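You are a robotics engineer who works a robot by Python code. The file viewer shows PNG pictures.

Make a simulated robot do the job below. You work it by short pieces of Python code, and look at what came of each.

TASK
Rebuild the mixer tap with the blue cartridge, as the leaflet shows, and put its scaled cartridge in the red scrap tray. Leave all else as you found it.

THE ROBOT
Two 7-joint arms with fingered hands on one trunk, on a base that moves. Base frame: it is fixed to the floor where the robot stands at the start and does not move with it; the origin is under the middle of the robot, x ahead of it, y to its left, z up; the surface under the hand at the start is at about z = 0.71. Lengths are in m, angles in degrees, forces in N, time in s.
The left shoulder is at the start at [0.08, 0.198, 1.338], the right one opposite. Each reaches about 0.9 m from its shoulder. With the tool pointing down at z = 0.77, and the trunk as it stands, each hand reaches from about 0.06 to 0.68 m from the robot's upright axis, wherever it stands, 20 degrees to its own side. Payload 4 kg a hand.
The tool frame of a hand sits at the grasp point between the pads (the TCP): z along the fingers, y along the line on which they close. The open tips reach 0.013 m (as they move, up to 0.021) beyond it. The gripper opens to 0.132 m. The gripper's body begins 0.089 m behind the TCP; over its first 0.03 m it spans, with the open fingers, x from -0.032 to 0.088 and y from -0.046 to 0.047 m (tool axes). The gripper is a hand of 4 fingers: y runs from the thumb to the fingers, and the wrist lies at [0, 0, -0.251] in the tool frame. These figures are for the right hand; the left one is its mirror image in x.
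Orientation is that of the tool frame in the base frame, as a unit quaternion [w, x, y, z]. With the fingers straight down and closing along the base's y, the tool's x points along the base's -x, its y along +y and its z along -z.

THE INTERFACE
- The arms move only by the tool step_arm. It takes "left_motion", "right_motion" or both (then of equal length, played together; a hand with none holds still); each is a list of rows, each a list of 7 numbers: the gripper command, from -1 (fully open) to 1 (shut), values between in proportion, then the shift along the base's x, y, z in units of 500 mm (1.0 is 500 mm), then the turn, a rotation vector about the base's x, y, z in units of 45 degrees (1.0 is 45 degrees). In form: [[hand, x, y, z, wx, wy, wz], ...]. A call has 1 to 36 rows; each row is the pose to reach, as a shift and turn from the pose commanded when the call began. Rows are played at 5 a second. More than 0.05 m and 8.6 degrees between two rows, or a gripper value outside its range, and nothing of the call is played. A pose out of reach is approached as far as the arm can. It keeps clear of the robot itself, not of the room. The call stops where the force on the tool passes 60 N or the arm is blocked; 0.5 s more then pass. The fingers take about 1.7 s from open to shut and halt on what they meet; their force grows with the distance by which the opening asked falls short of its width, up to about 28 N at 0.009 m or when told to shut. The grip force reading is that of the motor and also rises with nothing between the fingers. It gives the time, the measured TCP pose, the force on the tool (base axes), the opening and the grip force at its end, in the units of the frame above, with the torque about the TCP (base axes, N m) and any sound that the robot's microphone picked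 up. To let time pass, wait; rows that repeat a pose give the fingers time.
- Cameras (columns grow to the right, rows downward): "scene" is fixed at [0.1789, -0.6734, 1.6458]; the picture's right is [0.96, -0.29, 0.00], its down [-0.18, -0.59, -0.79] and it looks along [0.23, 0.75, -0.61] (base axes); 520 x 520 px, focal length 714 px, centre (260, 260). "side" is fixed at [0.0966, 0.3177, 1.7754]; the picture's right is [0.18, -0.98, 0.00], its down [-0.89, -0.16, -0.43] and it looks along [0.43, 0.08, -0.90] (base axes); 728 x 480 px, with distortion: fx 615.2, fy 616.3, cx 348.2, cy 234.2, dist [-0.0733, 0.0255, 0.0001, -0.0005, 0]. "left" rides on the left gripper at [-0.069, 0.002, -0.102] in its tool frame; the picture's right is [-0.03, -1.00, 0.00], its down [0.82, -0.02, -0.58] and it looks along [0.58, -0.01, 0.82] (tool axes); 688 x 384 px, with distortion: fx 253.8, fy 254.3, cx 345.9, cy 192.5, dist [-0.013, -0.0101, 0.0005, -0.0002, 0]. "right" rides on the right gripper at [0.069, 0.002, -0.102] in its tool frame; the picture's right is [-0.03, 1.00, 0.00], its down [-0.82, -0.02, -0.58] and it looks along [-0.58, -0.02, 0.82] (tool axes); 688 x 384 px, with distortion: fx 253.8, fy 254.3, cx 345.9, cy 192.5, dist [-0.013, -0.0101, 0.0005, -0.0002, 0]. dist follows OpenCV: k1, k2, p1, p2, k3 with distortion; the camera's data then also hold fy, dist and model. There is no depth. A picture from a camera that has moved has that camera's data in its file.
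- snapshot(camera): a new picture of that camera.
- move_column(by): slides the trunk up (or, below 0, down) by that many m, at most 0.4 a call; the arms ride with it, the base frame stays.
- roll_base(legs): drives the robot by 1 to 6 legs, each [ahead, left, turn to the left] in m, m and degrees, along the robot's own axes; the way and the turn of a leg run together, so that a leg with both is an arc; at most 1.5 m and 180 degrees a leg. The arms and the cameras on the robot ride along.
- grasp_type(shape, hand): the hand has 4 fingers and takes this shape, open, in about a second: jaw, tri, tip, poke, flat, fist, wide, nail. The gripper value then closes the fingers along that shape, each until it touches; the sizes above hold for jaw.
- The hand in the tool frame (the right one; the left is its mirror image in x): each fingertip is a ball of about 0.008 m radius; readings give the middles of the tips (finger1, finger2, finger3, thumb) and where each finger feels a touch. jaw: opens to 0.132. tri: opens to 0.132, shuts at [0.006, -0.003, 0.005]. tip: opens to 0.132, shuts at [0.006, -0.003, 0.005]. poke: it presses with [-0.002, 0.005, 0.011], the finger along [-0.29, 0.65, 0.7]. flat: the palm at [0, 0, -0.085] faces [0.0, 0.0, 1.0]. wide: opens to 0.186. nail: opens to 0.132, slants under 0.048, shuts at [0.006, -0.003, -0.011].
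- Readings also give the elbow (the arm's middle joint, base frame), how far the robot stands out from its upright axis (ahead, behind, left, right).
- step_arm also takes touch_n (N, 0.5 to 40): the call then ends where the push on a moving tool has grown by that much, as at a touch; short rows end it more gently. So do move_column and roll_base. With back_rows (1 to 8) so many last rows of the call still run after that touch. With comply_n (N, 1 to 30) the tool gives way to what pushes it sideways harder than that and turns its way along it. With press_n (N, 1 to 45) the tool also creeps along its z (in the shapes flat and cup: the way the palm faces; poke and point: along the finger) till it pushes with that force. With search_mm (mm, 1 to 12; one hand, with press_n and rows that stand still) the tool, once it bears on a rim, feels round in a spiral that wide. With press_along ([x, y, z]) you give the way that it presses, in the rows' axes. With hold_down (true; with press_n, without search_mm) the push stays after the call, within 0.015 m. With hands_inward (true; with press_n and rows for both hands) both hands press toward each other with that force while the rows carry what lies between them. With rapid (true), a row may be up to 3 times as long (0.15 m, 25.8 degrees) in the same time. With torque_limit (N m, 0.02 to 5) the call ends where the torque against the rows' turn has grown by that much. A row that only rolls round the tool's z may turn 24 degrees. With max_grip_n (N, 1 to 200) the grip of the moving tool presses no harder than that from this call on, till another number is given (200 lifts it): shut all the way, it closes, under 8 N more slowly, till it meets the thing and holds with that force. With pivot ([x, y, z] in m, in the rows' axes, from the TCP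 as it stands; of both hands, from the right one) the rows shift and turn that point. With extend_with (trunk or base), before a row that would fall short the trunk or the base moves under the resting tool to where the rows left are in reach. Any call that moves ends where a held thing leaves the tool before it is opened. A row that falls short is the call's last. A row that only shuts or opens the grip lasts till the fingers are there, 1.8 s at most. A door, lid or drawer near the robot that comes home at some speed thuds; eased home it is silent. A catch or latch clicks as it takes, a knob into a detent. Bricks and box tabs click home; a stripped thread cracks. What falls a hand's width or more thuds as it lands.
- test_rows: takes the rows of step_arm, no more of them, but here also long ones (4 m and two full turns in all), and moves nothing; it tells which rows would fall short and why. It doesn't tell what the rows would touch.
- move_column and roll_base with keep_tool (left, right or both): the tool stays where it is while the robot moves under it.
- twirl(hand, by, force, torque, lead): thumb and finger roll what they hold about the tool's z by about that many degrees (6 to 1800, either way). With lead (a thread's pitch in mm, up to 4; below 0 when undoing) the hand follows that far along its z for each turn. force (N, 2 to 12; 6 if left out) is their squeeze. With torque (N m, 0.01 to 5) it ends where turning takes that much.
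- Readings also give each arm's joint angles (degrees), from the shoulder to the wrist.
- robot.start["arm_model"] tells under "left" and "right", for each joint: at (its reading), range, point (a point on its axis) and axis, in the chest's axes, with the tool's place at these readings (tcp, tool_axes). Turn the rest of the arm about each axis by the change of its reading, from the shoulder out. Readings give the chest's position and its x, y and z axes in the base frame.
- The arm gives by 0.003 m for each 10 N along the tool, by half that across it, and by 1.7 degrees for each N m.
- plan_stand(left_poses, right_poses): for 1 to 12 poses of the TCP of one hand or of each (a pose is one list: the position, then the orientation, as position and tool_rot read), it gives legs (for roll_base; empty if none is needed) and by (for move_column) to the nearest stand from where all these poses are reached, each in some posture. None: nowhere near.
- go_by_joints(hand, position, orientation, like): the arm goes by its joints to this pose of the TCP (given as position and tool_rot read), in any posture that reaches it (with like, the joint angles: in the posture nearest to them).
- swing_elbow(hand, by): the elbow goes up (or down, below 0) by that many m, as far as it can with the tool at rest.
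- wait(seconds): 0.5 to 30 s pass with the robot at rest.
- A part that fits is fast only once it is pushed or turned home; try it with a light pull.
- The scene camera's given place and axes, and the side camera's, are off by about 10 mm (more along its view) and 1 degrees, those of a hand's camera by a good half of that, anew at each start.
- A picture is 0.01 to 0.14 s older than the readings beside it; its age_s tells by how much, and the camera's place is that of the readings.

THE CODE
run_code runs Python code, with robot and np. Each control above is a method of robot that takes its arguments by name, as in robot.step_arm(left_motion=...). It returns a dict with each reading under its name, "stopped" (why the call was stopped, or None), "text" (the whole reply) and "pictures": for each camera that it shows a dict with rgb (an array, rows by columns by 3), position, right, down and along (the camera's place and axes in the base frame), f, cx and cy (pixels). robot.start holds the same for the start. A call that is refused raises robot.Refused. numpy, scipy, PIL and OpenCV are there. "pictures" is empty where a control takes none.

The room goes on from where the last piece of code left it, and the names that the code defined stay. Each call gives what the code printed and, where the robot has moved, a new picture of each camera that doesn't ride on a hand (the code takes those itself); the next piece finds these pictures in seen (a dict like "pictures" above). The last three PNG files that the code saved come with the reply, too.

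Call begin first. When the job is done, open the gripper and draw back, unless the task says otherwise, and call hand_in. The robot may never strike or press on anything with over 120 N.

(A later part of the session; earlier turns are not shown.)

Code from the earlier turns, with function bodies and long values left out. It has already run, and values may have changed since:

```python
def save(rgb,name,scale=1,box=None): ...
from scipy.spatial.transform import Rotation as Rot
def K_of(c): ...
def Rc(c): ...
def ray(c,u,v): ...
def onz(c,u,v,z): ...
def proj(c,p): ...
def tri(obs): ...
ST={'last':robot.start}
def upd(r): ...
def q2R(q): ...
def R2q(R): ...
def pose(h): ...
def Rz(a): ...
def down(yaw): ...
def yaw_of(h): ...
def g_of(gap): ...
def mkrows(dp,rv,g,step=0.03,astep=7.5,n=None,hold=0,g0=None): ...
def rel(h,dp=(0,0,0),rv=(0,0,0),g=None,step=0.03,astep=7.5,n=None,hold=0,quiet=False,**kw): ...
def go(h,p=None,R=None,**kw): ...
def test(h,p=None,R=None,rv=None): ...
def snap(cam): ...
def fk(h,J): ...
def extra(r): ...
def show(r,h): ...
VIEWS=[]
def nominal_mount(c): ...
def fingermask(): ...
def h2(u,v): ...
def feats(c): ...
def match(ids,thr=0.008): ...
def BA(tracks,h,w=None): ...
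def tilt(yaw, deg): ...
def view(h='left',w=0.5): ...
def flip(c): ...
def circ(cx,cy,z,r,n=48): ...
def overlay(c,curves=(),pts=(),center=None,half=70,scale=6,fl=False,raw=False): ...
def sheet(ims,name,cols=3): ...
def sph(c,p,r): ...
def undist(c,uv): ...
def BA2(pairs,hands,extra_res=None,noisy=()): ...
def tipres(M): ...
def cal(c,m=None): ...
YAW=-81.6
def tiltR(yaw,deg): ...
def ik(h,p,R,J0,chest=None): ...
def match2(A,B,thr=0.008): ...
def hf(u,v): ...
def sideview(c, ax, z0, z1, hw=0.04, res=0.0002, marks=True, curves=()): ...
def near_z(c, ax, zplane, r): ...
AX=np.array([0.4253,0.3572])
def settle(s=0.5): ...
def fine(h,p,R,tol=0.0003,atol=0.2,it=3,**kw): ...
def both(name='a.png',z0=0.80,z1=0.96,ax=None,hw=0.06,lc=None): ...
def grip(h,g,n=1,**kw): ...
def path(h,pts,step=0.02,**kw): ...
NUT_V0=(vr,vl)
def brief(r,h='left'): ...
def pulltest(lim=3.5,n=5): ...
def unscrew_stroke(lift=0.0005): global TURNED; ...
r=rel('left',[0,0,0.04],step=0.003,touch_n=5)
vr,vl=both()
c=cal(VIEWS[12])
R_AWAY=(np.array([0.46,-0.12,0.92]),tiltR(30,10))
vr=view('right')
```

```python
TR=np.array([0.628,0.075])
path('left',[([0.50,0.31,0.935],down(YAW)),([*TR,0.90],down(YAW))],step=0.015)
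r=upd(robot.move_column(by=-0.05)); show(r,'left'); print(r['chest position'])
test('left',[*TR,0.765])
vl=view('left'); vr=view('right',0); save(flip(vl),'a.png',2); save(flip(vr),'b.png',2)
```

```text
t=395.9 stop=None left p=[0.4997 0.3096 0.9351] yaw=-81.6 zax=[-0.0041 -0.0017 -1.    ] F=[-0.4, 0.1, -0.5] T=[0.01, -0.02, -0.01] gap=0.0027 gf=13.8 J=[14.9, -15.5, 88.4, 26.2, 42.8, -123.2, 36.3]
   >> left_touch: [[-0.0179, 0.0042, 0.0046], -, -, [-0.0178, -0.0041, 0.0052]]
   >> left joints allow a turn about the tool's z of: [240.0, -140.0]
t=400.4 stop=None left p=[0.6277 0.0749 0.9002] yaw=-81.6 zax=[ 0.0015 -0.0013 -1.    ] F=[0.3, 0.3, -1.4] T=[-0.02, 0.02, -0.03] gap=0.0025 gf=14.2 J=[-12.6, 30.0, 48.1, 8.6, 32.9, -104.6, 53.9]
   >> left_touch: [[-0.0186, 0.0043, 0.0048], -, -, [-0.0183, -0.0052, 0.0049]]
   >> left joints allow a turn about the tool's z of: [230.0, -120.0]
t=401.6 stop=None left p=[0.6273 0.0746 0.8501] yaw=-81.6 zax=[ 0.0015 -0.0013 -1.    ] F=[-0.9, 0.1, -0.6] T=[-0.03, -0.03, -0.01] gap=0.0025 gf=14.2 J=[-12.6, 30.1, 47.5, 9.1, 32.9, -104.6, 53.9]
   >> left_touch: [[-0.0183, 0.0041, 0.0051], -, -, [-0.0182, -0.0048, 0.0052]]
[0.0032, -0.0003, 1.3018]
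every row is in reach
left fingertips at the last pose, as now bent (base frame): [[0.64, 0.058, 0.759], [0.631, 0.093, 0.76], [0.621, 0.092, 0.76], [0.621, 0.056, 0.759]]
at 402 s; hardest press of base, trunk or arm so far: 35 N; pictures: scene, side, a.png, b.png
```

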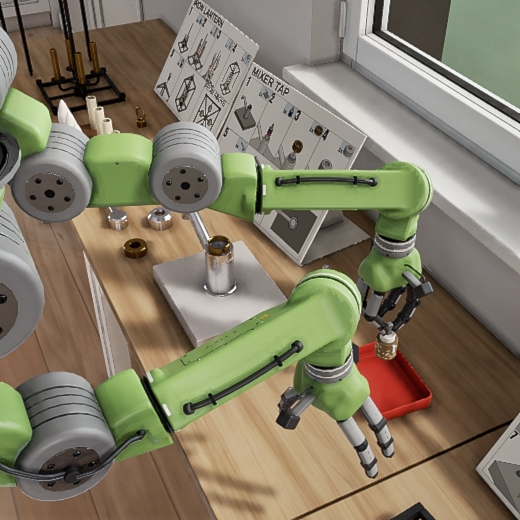

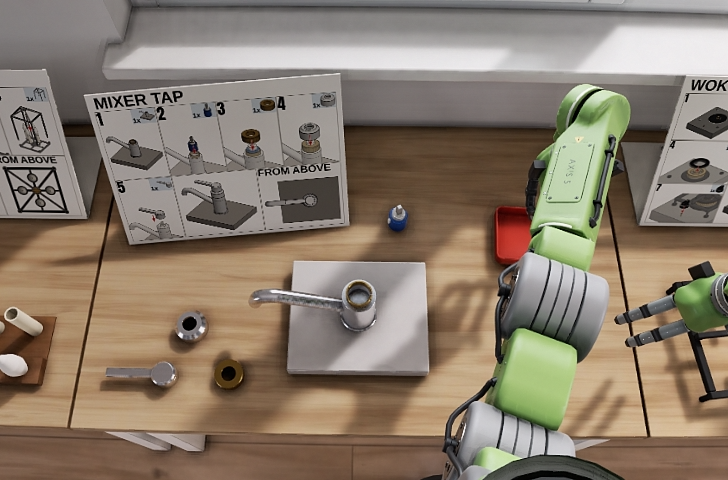

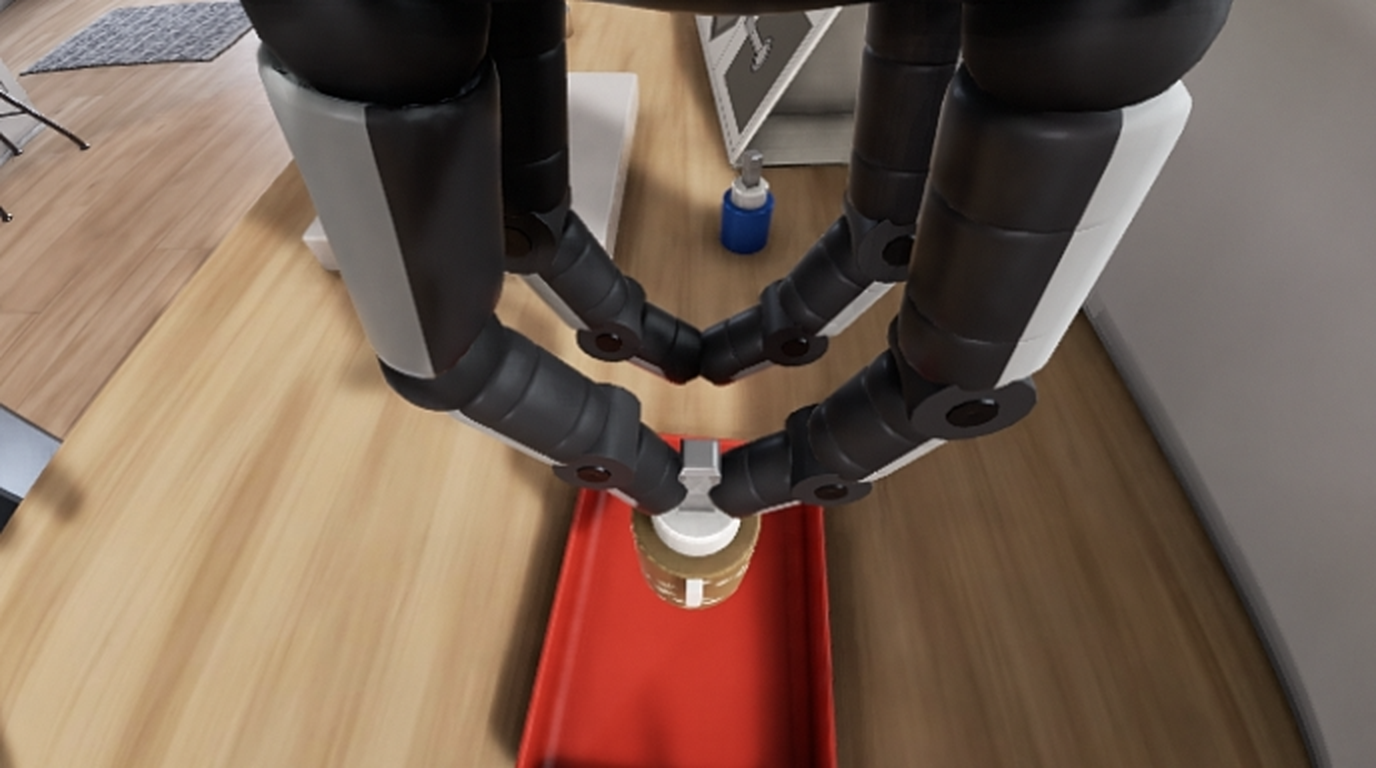

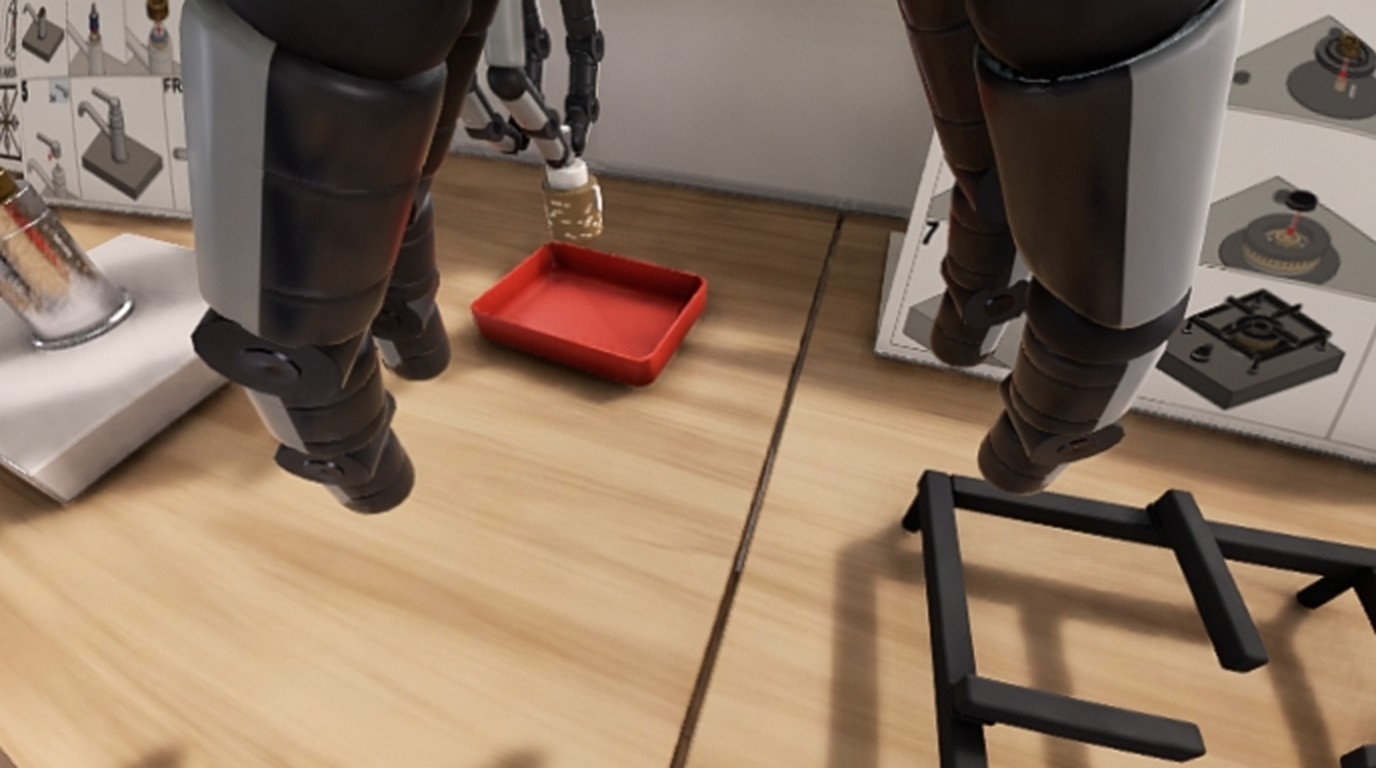

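```python
path('left',[([*TR,0.787],down(YAW))],step=0.01)
r=settle(); f0=r['left_mean force'][2]
r=rel('left',[0,0,-0.022],step=0.001,touch_n=2.0)
r=settle(); print(f0,r['left_mean force'],pose('left')[0])
vr=view('right',0); a=overlay(vr,center=[0.63,0.057,0.75],half=70,scale=5,fl=True)
if r['left_position'][2]<0.779:
    r=grip('left',g_of(0.02),2); r=grip('left',g_of(0.04),2)
vr=view('right'); b=overlay(vr,center=[0.63,0.057,0.75],half=70,scale=5,fl=True); sheet([a,b],'a.png')
```

```text
t=403.9 stop=None left p=[0.6287 0.0756 0.7869] yaw=-81.6 zax=[ 0.0015 -0.0013 -1.    ] F=[-0.7, -1.0, -0.1] T=[0.02, 0.01, -0.03] gap=0.0025 gf=13.6 J=[-12.6, 33.9, 34.3, 12.8, 29.4, -96.9, 50.4]
   >> left_touch: [[-0.0177, 0.004, 0.0059], -, -, [-0.0181, -0.0058, 0.0049]]
   >> left joints allow a turn about the tool's z of: [220.0, -120.0]
t=407.6 stop=stopped in row 13 (left hand): the force on the tool changed by as much as was asked; the commanded pose now lies on the row's line, as far along as the tool got left p=[0.6283 0.0753 0.7762] yaw=-81.6 zax=[ 0.0015 -0.0013 -1.    ] F=[-0.5, -1.1, 2.1] T=[-0.04, -0.01, 0.0] gap=0.003 gf=14.0 J=[-12.6, 34.6, 31.8, 14.5, 29.4, -96.7, 50.3]
   >> left_touch: [[-0.0179, 0.0038, 0.005], -, -, [-0.0182, -0.0049, 0.0056]]
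   >> left joints allow a turn about the tool's z of: [220.0, -120.0]
-0.71 [-0.03, -0.02, 0.38] [0.6276 0.0757 0.776 ]
t=409.5 stop=None left p=[0.6278 0.0758 0.7758] yaw=-81.6 zax=[ 0.0015 -0.0013 -1.    ] F=[0.5, 0.1, 0.1] T=[0.04, 0.0, 0.01] gap=0.019 gf=0.0 J=[-12.6, 34.3, 32.1, 14.6, 29.4, -96.8, 50.4]
   >> left joints allow a turn about the tool's z of: [220.0, -120.0]
   tips [[-0.0176, 0.0183, 0.0051], [0.0174, 0.017, 0.0052], [0.0183, -0.0178, 0.0048], [-0.0178, -0.018, 0.0058]]
t=410.5 stop=None left p=[0.6277 0.0757 0.7758] yaw=-81.6 zax=[ 0.0015 -0.0013 -1.    ] F=[-0.2, 0.4, -0.2] T=[-0.03, -0.03, 0.0] gap=0.0388 gf=0.1 J=[-12.6, 34.3, 32.1, 14.6, 29.4, -96.8, 50.4]
   >> left joints allow a turn about the tool's z of: [220.0, -120.0]
   tips [[-0.0182, 0.0279, 0.0053], [0.0179, 0.0285, 0.0045], [0.0178, -0.028, 0.0053], [-0.0179, -0.0279, 0.006]]
at 411 s; hardest press of base, trunk or arm so far: 35 N; pictures: scene, side, a.png
```

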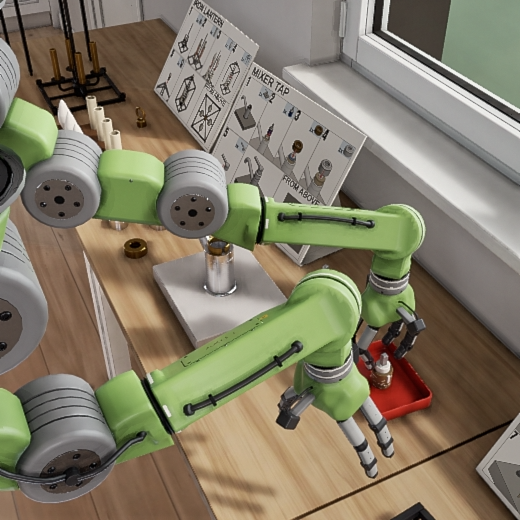

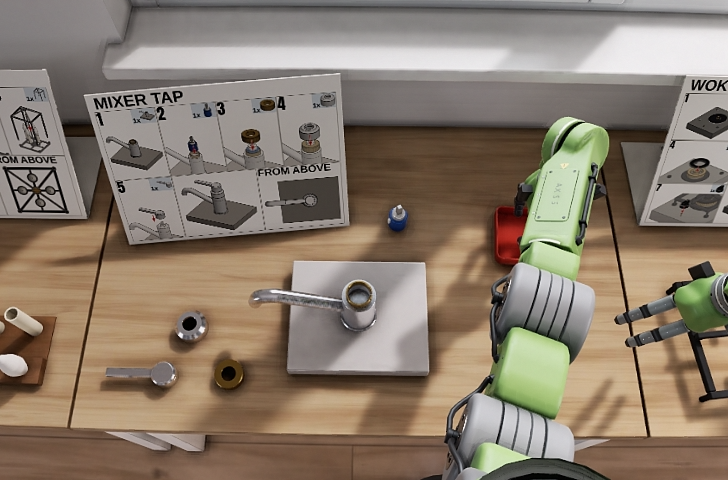

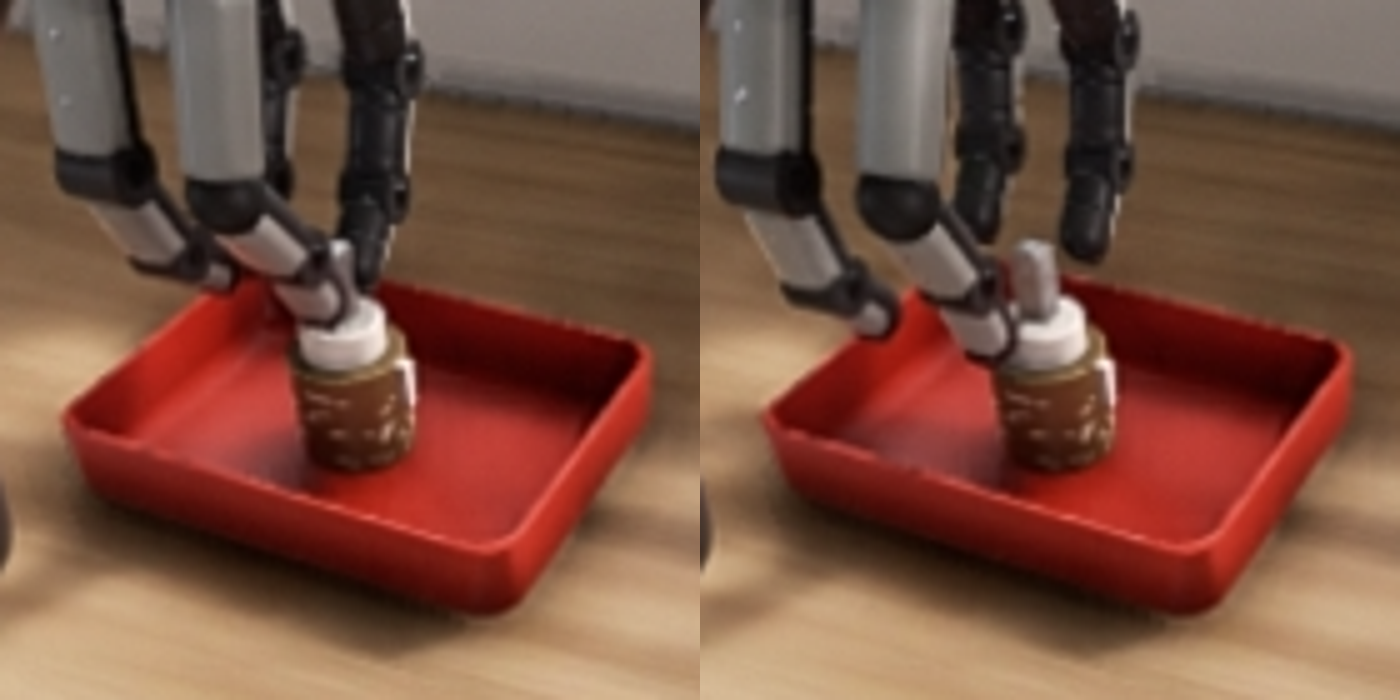

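```python
BL=np.array([0.6276,0.314])
print(tri([(cal(VIEWS[3]),*h2(407,91)),(cal(VIEWS[6]),*hf(1071,742)),(cal(VIEWS[4]),*h2(496,283)),(cal(VIEWS[9]),*hf(908,640))]))
path('left',[([*TR,0.84],down(YAW))],step=0.01)
path('left',[([0.625,0.20,0.85],down(-150))],g=g_of(0.055))
path('left',[([0.625,0.30,0.84],down(-215))])
vl=view('left'); save(flip(vl),'a.png',2)
```

```text
(array([0.6157, 0.3301, 0.7387]), [0.0007, 0.0003, 0.0002, 0.001])
t=412.8 stop=None left p=[0.6263 0.0748 0.8411] yaw=-82.1 zax=[ 0.0039  0.0045 -1.    ] F=[-0.6, 0.2, 0.2] T=[0.0, 0.0, -0.01] gap=0.0388 gf=0.0 J=[-12.9, 29.0, 45.6, 16.4, 35.3, -110.5, 56.6]
   >> left joints allow a turn about the tool's z of: [230.0, -120.0]
t=415.8 stop=None left p=[0.6285 0.2    0.8511] yaw=-149.7 zax=[ 0.0023  0.0068 -1.    ] F=[0.1, 0.4, -0.2] T=[0.01, -0.05, 0.03] gap=0.0542 gf=0.1 J=[0.0, 23.5, 45.5, 28.1, 40.5, -119.8, -19.1]
   >> left joints allow a turn about the tool's z of: [160.0, -190.0]
t=418.1 stop=None left p=[0.6224 0.3003 0.8375] yaw=144.8 zax=[-0.0025 -0.0013 -1.    ] F=[1.1, -0.1, 0.4] T=[-0.01, -0.01, 0.01] gap=0.0547 gf=0.1 J=[10.7, 27.8, 34.2, 35.9, 41.7, -121.2, -94.2]
   >> left joints allow a turn about the tool's z of: [80.0, -270.0]
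at 419 s; hardest press of base, trunk or arm so far: 35 N; pictures: scene, side, a.png
```

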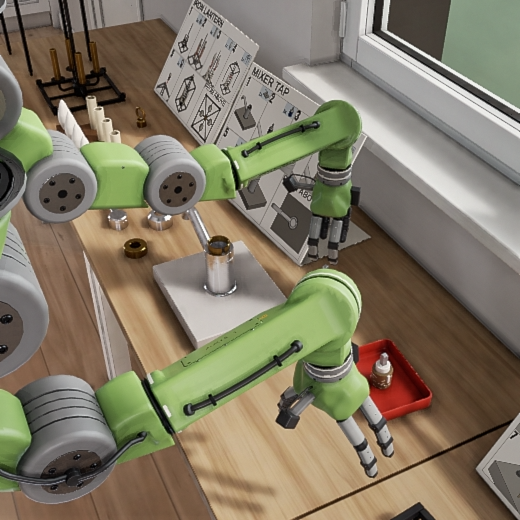

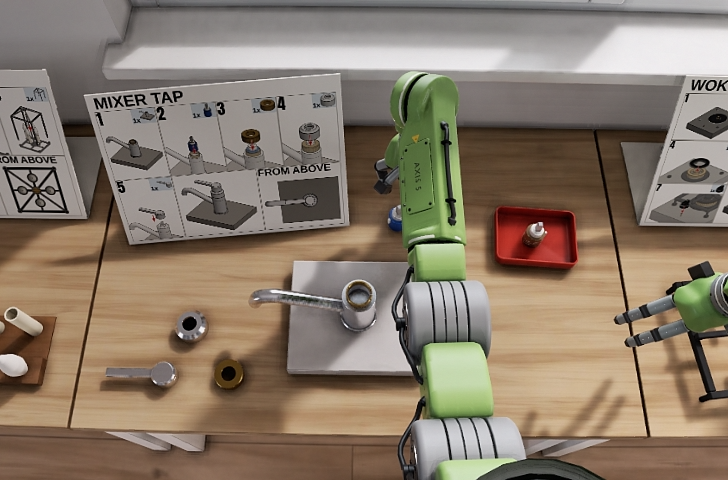

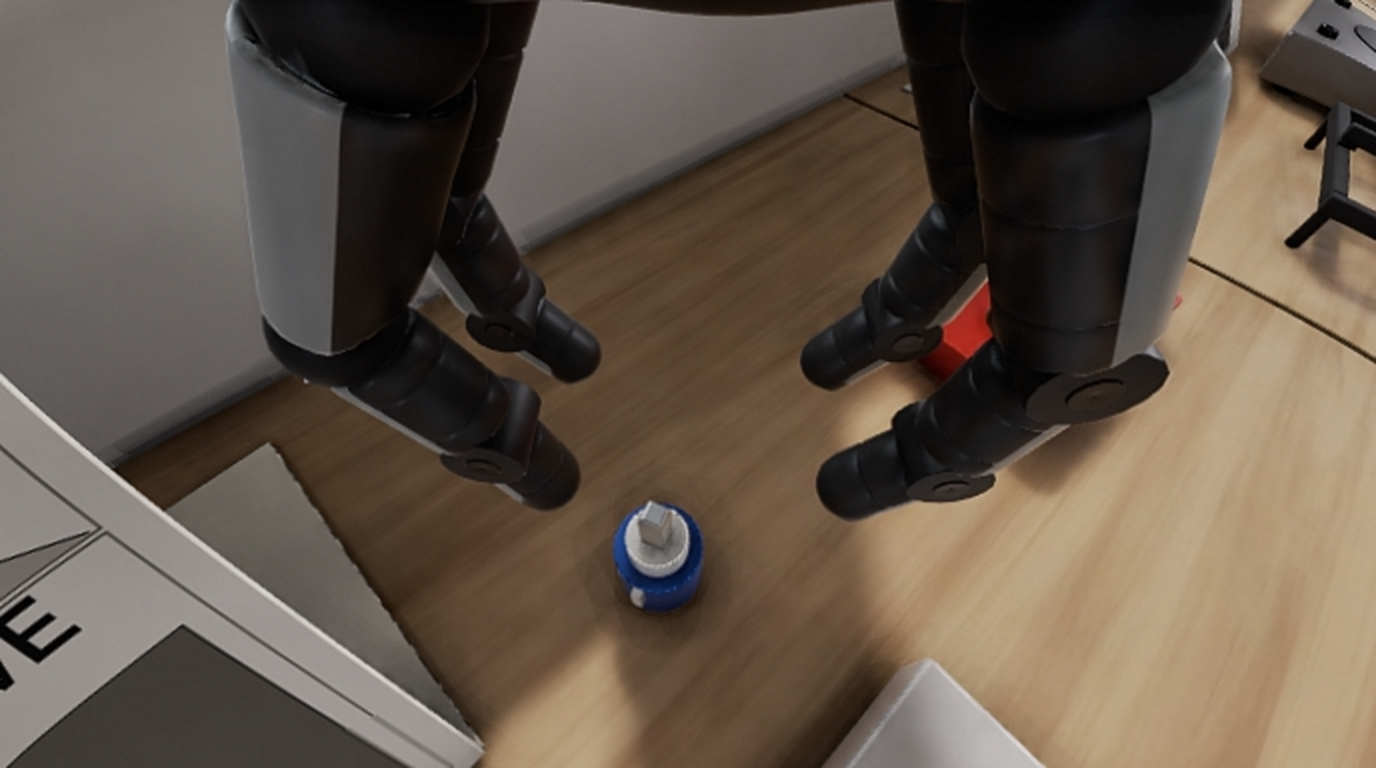

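```python
v1=vl
path('left',[([*BL,0.80],down(120))],step=0.01,touch_n=5)
v2=view('left')
def cartmodel(c,zb,ang):
    cv=[circ(*c,zb+0.036,0.0175),circ(*c,zb+0.0475,0.012)]
    R=Rz(ang); sq=[[x,y,0] for x,y in [(t,s) for t in np.linspace(-.0045,.0045,5) for s in (-.0045,.0045)]+[(s,t) for t in np.linspace(-.0045,.0045,5) for s in (-.0045,.0045)]]
    cv.append(R.apply(sq)+[*c,zb+0.068])
    cv.append(R.apply([[0.0205,s,z] for s in (-0.002,0.002) for z in np.linspace(0.021,0.036,6)])+[*c,zb])
    return cv
sheet([overlay(v,cartmodel(BL,0.71,120),center=[*BL,0.75],half=45,scale=8,fl=True) for v in (v1,v2)],'a.png')
save(flip(v2),'b.png',2)
```

```text
t=420.7 stop=None left p=[0.6285 0.3121 0.8006] yaw=120.2 zax=[ 0.001   0.0017 -1.    ] F=[-0.2, -0.2, -0.2] T=[-0.03, 0.03, 0.05] gap=0.0547 gf=0.1 J=[11.9, 33.2, 23.1, 36.1, 36.7, -112.5, -125.0]
   >> left joints allow a turn about the tool's z of: [50.0, -300.0]
at 421 s; hardest press of base, trunk or arm so far: 35 N; pictures: scene, side, a.png, b.png
```

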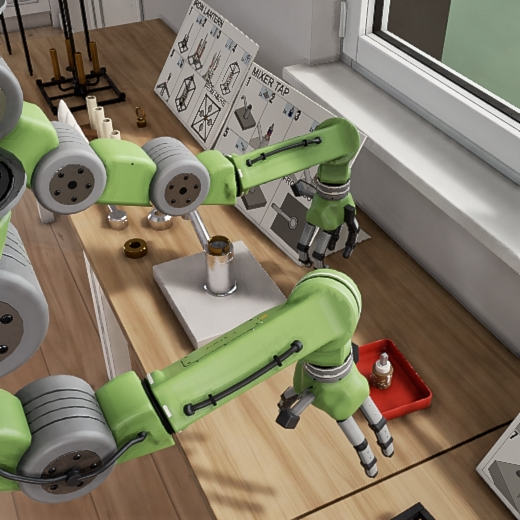

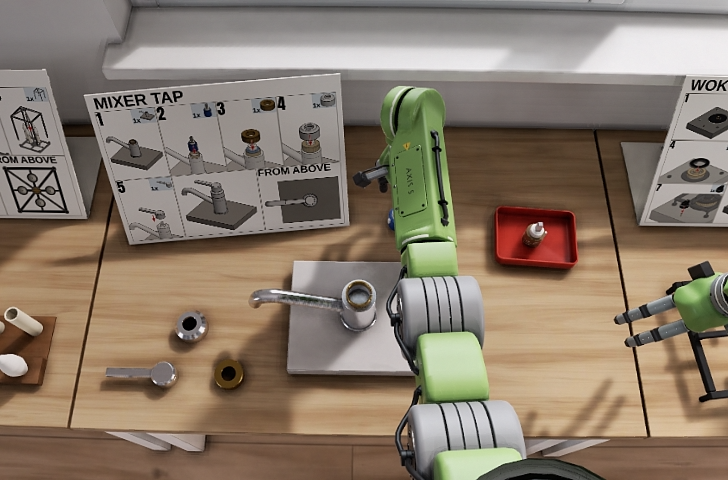

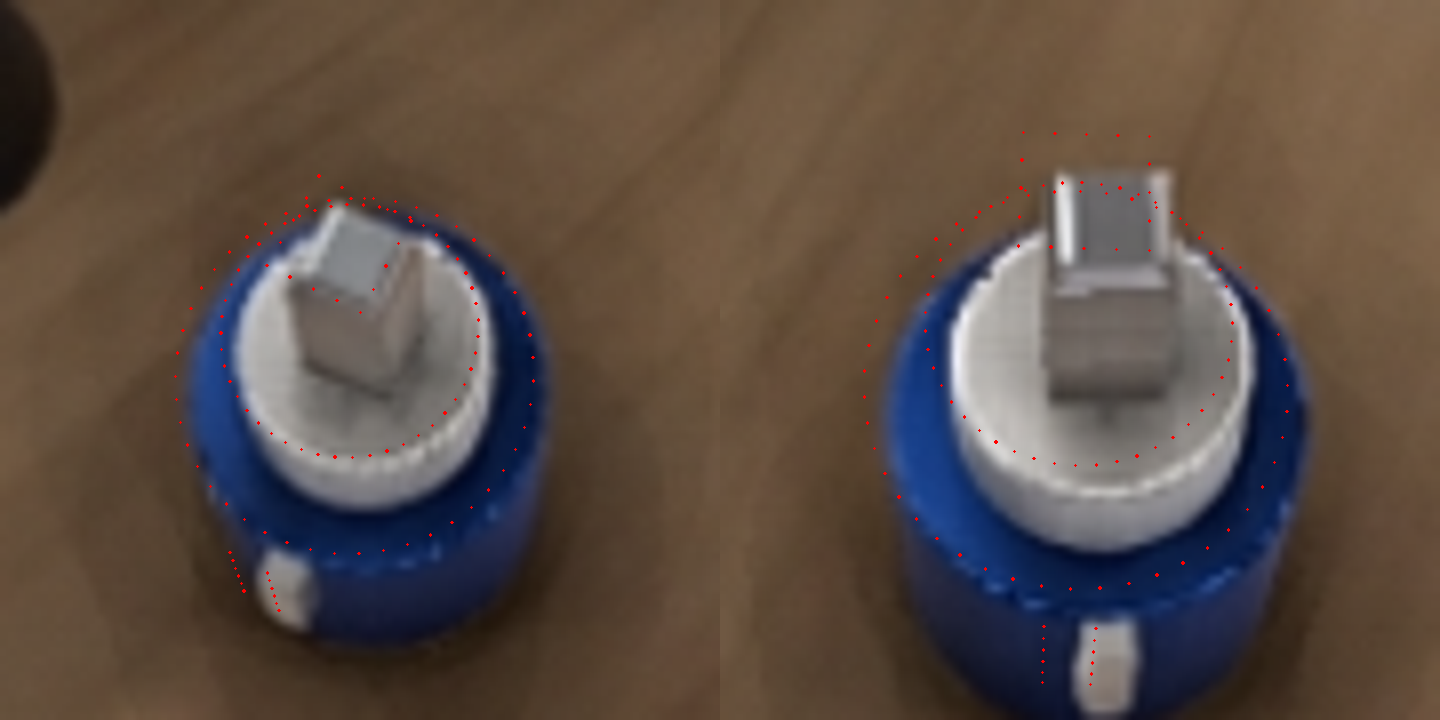

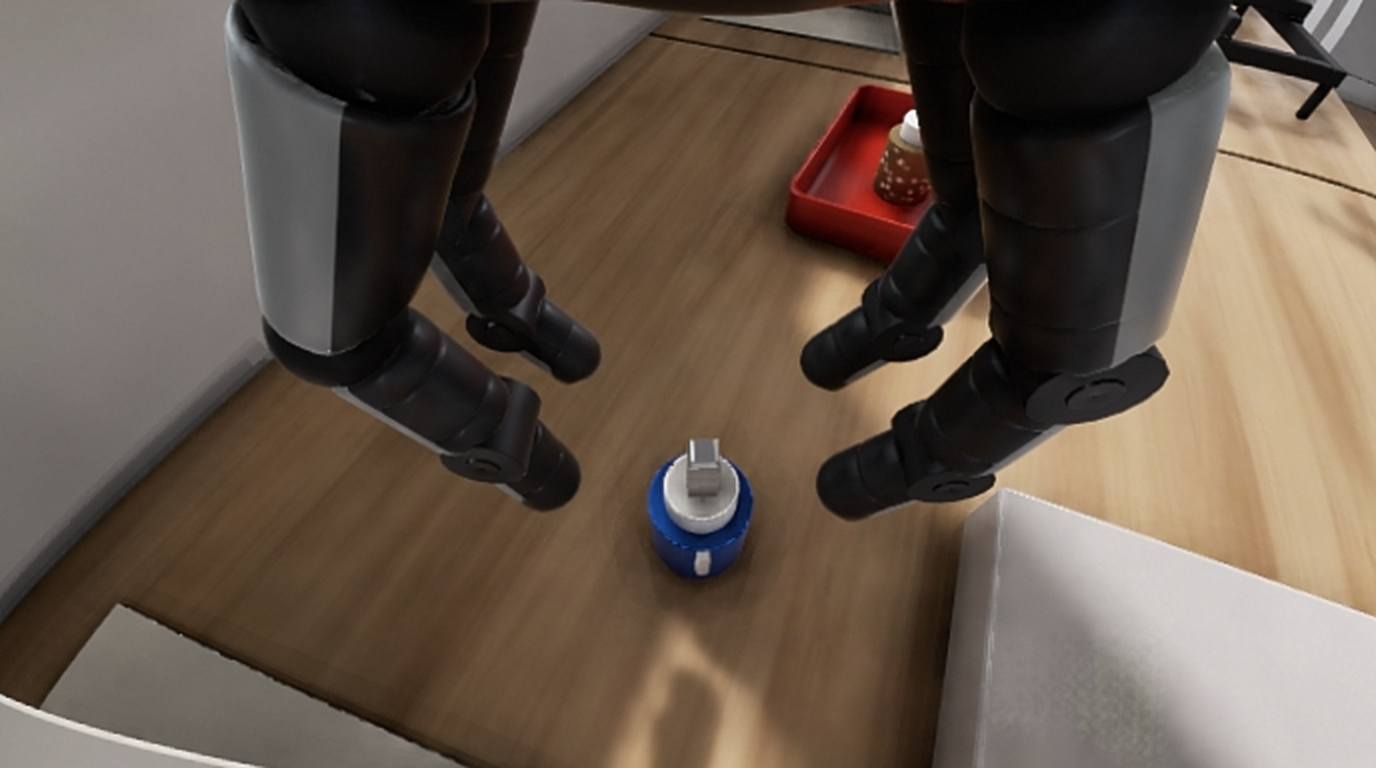

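```python
def toolcam(h):
    Ps=[];Rs=[]
    for c in VIEWS:
        if c['hand']==h and c['id']>5:
            Rm,t=nominal_mount(c); Ps.append(t); Rs.append(Rm)
    Rm=Rot.from_matrix(Rs).mean().as_matrix(); t=np.mean(Ps,0); print('mount sd',np.std(Ps,0))
    c=dict(VIEWS[[v['hand'] for v in VIEWS].index(h)]); c.pop('e',None)
    c.update(position=t,right=Rm[:,0],down=Rm[:,1],along=Rm[:,2]); c=cal(c); 
    # express in an upright hand frame: X toward camera, Z up, origin TCP
    F=np.diag([-1.,1,-1])
    for k in ('position','right','down','along'): c[k]=F@c[k]
    c.pop('hand'); return c
TC=toolcam('left'); print(TC['position'])
def inhand(v,curves,center=(0,0,0),half=60,scale=6,pts=()):
    c=dict(TC); c['rgb']=v['rgb']; return overlay(c,curves,pts,center=list(center),half=half,scale=scale,fl=True)
BL=np.array([0.6252,0.3144])
r=settle()
path('left',[([*BL,0.765],down(124))],step=0.008,touch_n=4)
path('left',[([*BL,0.7465],down(124))],step=0.004,touch_n=4,hold=1)
v=view('left'); print(v['tcp'])
sheet([inhand(v,cartmodel((0,0),0.71-v['tcp'][2],0)),inhand(NUT_V0[1],cartmodel((0,0),0.821-0.8592,0))],'a.png')
```

```text
mount sd [0.001  0.0009 0.0008]
[ 0.0691 -0.0016  0.1038]
t=423.5 stop=None left p=[0.6249 0.317  0.7646] yaw=123.6 zax=[-0.0046 -0.0043 -1.    ] F=[-0.4, -0.2, 0.0] T=[-0.03, 0.01, 0.04] gap=0.0547 gf=0.0 J=[12.3, 35.6, 17.4, 33.5, 33.3, -104.9, -125.6]
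   >> left joints allow a turn about the tool's z of: [40.0, -300.0]
t=424.9 stop=None left p=[0.6256 0.3128 0.7467] yaw=124.2 zax=[-0.0008  0.0027 -1.    ] F=[-0.2, 0.1, 0.1] T=[0.0, -0.02, 0.03] gap=0.0547 gf=0.1 J=[11.9, 37.9, 13.7, 31.6, 30.6, -100.0, -126.9]
   >> left joints allow a turn about the tool's z of: [40.0, -300.0]
[0.6256 0.3128 0.7469]
at 425 s; hardest press of base, trunk or arm so far: 35 N; pictures: scene, side, a.png
```

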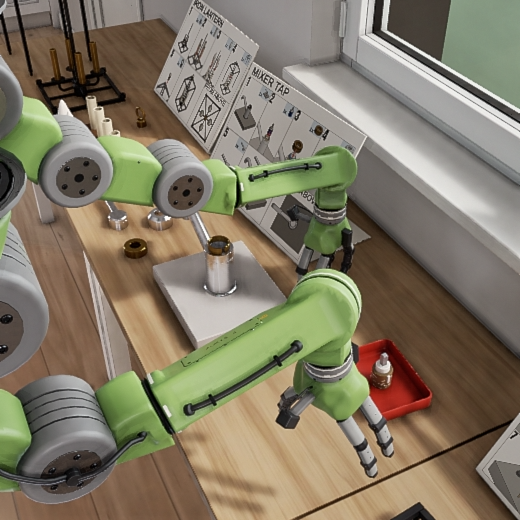

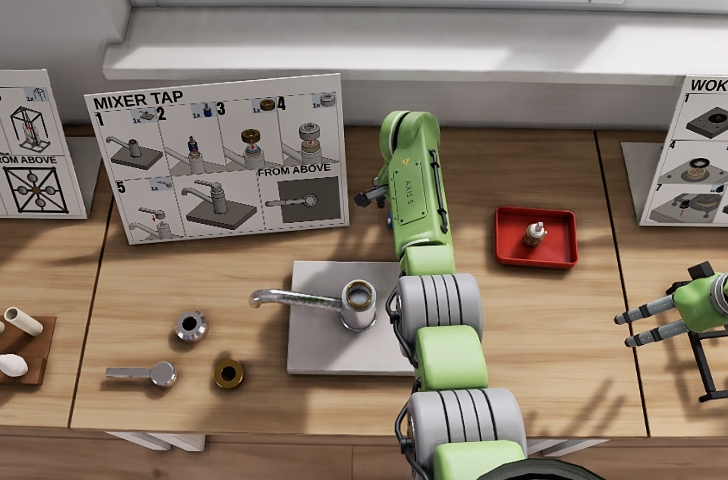

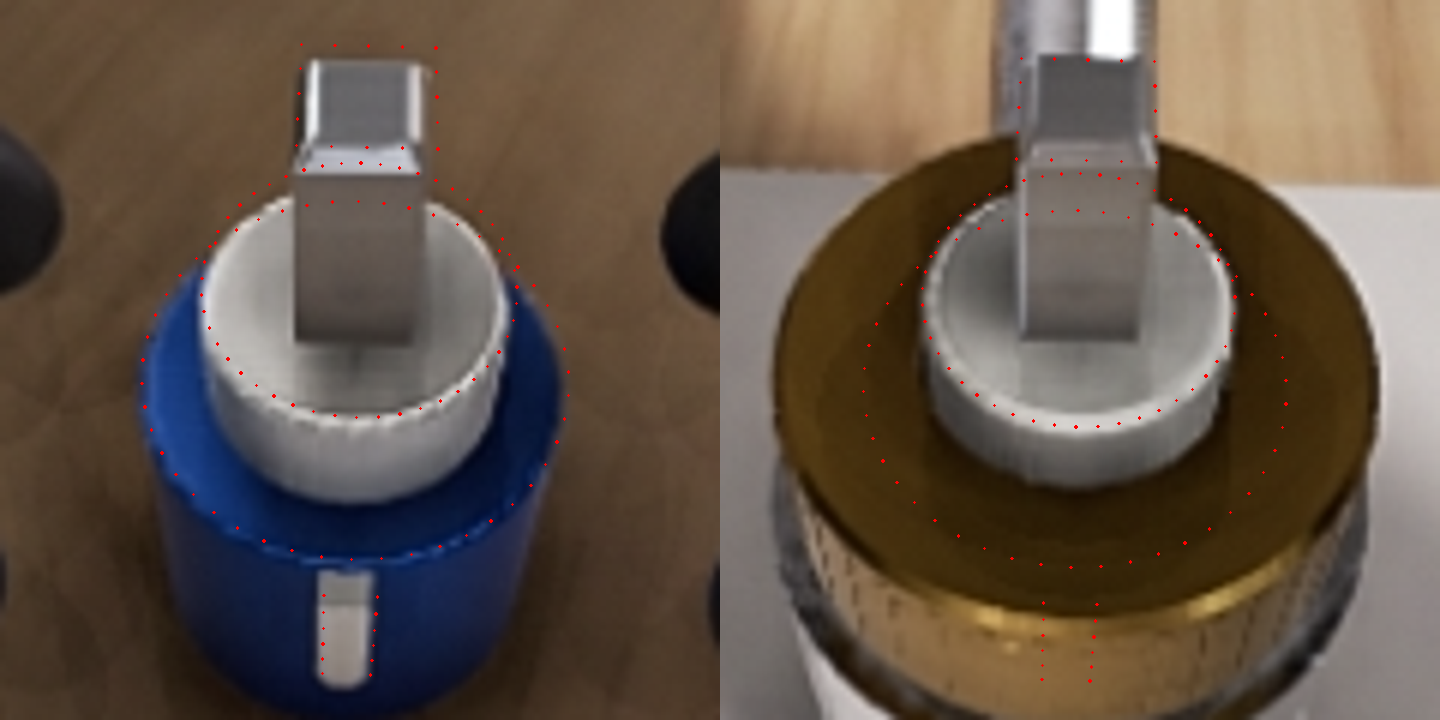

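```python
r=rel('left',[0,0,-0.0015],hold=1)
r=grip('left',g_of(0.032),2)
r=grip('left',1.0,5,max_grip_n=8)
r=settle(); brief(r); print(r.get('left_touch')); BL_Z=r['left_position'][2]
v=view('left',0); a=inhand(v,cartmodel((0,0),0.71-v['tcp'][2],0))
r=rel('left',[0,0,0.015],step=0.003)
v=view('left'); b=inhand(v,cartmodel((0,0),0.71-BL_Z,0)); sheet([a,b],'a.png'); print(ST['last']['left_mean force'])
```

```text
t=425.9 stop=None left p=[0.6257 0.314  0.745 ] yaw=124.2 zax=[-0.0008  0.0027 -1.    ] F=[0.0, -0.1, 0.4] T=[0.01, -0.02, 0.01] gap=0.0547 gf=0.0 J=[11.9, 38.0, 13.4, 31.5, 30.4, -99.7, -127.0]
   >> left joints allow a turn about the tool's z of: [40.0, -300.0]
t=427.2 stop=None left p=[0.6258 0.314  0.7451] yaw=124.2 zax=[-0.0008  0.0027 -1.    ] F=[0.6, -0.5, -0.1] T=[0.0, 0.03, 0.02] gap=0.0323 gf=0.1 J=[11.9, 38.0, 13.5, 31.5, 30.4, -99.7, -127.0]
   >> left joints allow a turn about the tool's z of: [40.0, -300.0]
   tips [[-0.0178, 0.0233, 0.0052], [0.0179, 0.0226, 0.0053], [0.0174, -0.0234, 0.0052], [-0.018, -0.0232, 0.0044]]
t=429.1 stop=None left p=[0.6258 0.314  0.7449] yaw=124.2 zax=[-0.0008  0.0027 -1.    ] F=[0.7, 0.3, 0.5] T=[0.02, 0.02, 0.0] gap=0.0126 gf=7.9 J=[11.9, 38.0, 13.4, 31.5, 30.4, -99.6, -127.0]
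   >> left_touch: [[-0.0139, 0.0092, 0.0053], [0.0139, 0.011, 0.0042], [0.0137, -0.0106, 0.0054], [-0.0138, -0.0095, 0.0049]]
   >> left joints allow a turn about the tool's z of: [40.0, -300.0]
   tips [[-0.0179, 0.0129, 0.0046], [0.0185, 0.0147, 0.0037], [0.0188, -0.014, 0.005], [-0.0191, -0.0125, 0.0054]]
yaw=124.2 p=[0.6258 0.314  0.7449] F=[-0.02, -0.3, -0.03] T=[0.04, -0.01, 0.01] gap=0.0126 gf=8.3 J2=38.0 J7=-127.0 
[[-0.014, 0.0095, 0.0047], [0.0145, 0.0115, 0.0048], [0.0138, -0.0116, 0.0044], [-0.0148, -0.01, 0.0049]]
t=431.0 stop=None left p=[0.6262 0.313  0.7604] yaw=124.2 zax=[ 0.0001  0.0045 -1.    ] F=[-0.7, 0.1, -0.6] T=[-0.02, 0.0, -0.01] gap=0.0126 gf=8.1 J=[11.9, 35.8, 16.9, 33.2, 32.2, -103.5, -125.3]
   >> left_touch: [[-0.0139, 0.01, 0.0048], [0.0139, 0.0105, 0.0055], [0.0148, -0.0112, 0.0048], [-0.0131, -0.0103, 0.0052]]
   >> left joints allow a turn about the tool's z of: [40.0, -300.0]
[0.27, 0.14, -0.43]
at 431 s; hardest press of base, trunk or arm so far: 35 N; pictures: scene, side, a.png
```

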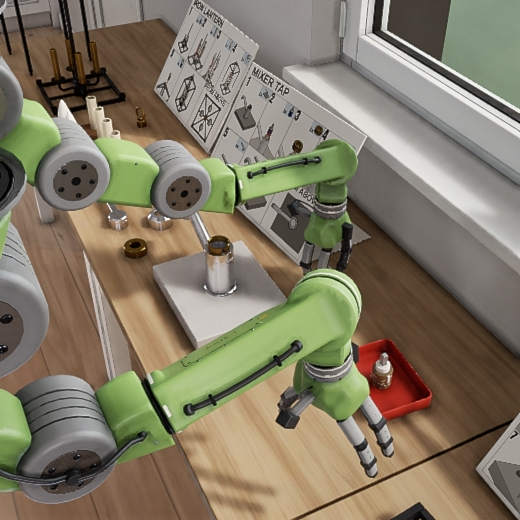

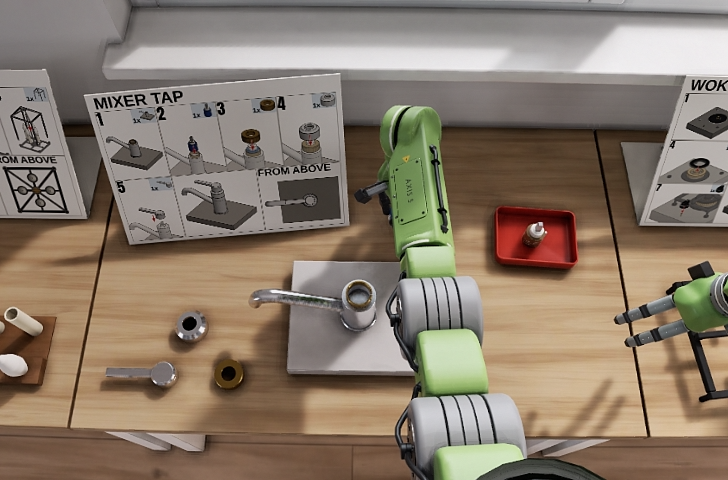

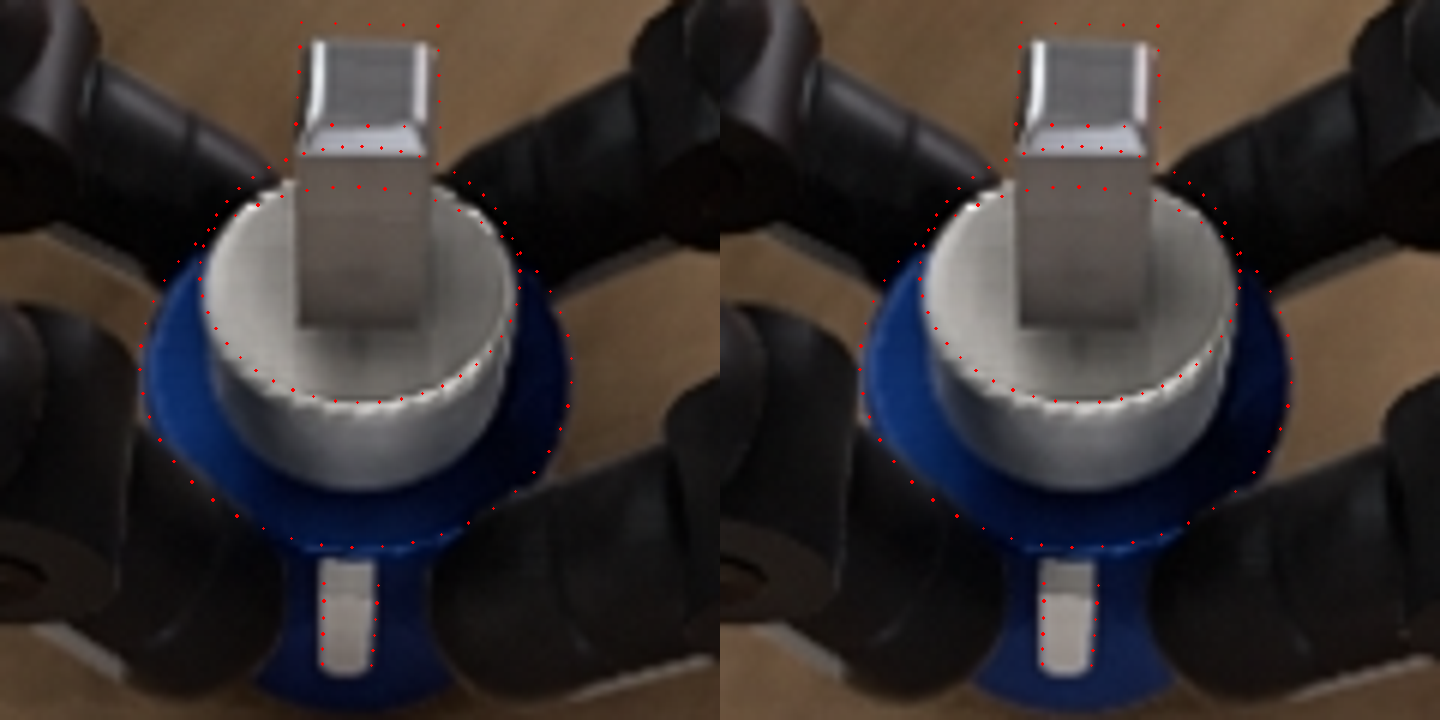

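```python
path('left',[([0.62,0.31,0.83],down(124.2))],step=0.01)
r=upd(robot.move_column(by=0.08)); show(r,'left'); print(r['chest position'])
path('left',[([0.58,0.31,0.91],down(-160)),([0.52,0.33,0.905],down(YAW))],step=0.012,astep=6)
vl=view('left'); save(flip(vl),'a.png',2)
path('left',[([*AX,0.90],down(YAW))],step=0.01)
print(ST['last']['chest position'])
test('right',[0.42,0.11,0.91],tiltR(55,15))
```

```text
t=433.5 stop=None left p=[0.6196 0.3125 0.8307] yaw=124.2 zax=[ 0.0001  0.0045 -1.    ] F=[-0.2, -0.6, -1.5] T=[0.01, -0.02, -0.02] gap=0.0135 gf=7.6 J=[11.8, 27.7, 31.5, 39.5, 41.9, -122.1, -115.5]
   >> left_touch: [[-0.0132, 0.0098, 0.0049], [0.0136, 0.0113, 0.0045], [0.0133, -0.0104, 0.0045], [-0.0136, -0.0101, 0.0046]]
   >> left joints allow a turn about the tool's z of: [60.0, -290.0]
t=435.0 stop=None left p=[0.6192 0.3106 0.9094] yaw=124.2 zax=[ 0.0089 -0.0002 -1.    ] F=[0.6, 0.2, -0.8] T=[-0.02, -0.01, 0.04] gap=0.0134 gf=8.0 J=[11.9, 27.2, 32.2, 39.5, 42.0, -121.9, -115.7]
   >> left_touch: [[-0.0145, 0.0101, 0.0049], [0.013, 0.0111, 0.0045], [0.0137, -0.0113, 0.0056], [-0.0131, -0.0094, 0.0048]]
[0.0036, -0.0008, 1.356]
t=438.1 stop=None left p=[0.5803 0.3109 0.9117] yaw=-160.2 zax=[-0.0033 -0.0046 -1.    ] F=[0.2, -0.7, -0.4] T=[-0.02, -0.01, 0.03] gap=0.0136 gf=8.1 J=[12.8, 12.6, 51.8, 34.7, 42.9, -123.1, -40.2]
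   >> left_touch: [[-0.0131, 0.0099, 0.0049], [0.014, 0.0102, 0.0039], [0.0137, -0.011, 0.0052], [-0.0143, -0.0104, 0.005]]
   >> left joints allow a turn about the tool's z of: [140.0, -220.0]
t=441.4 stop=None left p=[0.5193 0.3289 0.9034] yaw=-81.2 zax=[ 0.0002 -0.0028 -1.    ] F=[-0.7, 0.3, -0.4] T=[-0.01, 0.01, 0.0] gap=0.0136 gf=8.0 J=[16.8, -6.3, 72.3, 32.0, 41.5, -120.9, 33.4]
   >> left_touch: [[-0.0138, 0.0103, 0.005], [0.0149, 0.0099, 0.0039], [0.0147, -0.0112, 0.0046], [-0.014, -0.0092, 0.0047]]
   >> left joints allow a turn about the tool's z of: [220.0, -140.0]
t=444.4 stop=None left p=[0.4262 0.358  0.9008] yaw=-81.5 zax=[-0.0043  0.0011 -1.    ] F=[0.1, 0.1, 0.1] T=[-0.01, -0.03, 0.02] gap=0.0132 gf=8.3 J=[24.8, -29.8, 84.0, 45.4, 43.2, -124.1, 27.0]
   >> left_touch: [[-0.0132, 0.0107, 0.0051], [0.0137, 0.0096, 0.0046], [0.0147, -0.0112, 0.0046], [-0.0141, -0.0106, 0.0053]]
   >> left joints allow a turn about the tool's z of: [230.0, -150.0]
[0.0019, 0.0016, 1.352]
every row is in reach
right fingertips at the last pose, as now bent (base frame): [[0.35, 0.14, 0.9], [0.37, 0.168, 0.91], [0.491, 0.083, 0.91], [0.471, 0.055, 0.9]]
at 444 s; hardest press of base, trunk or arm so far: 35 N; pictures: scene, side, a.png
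```

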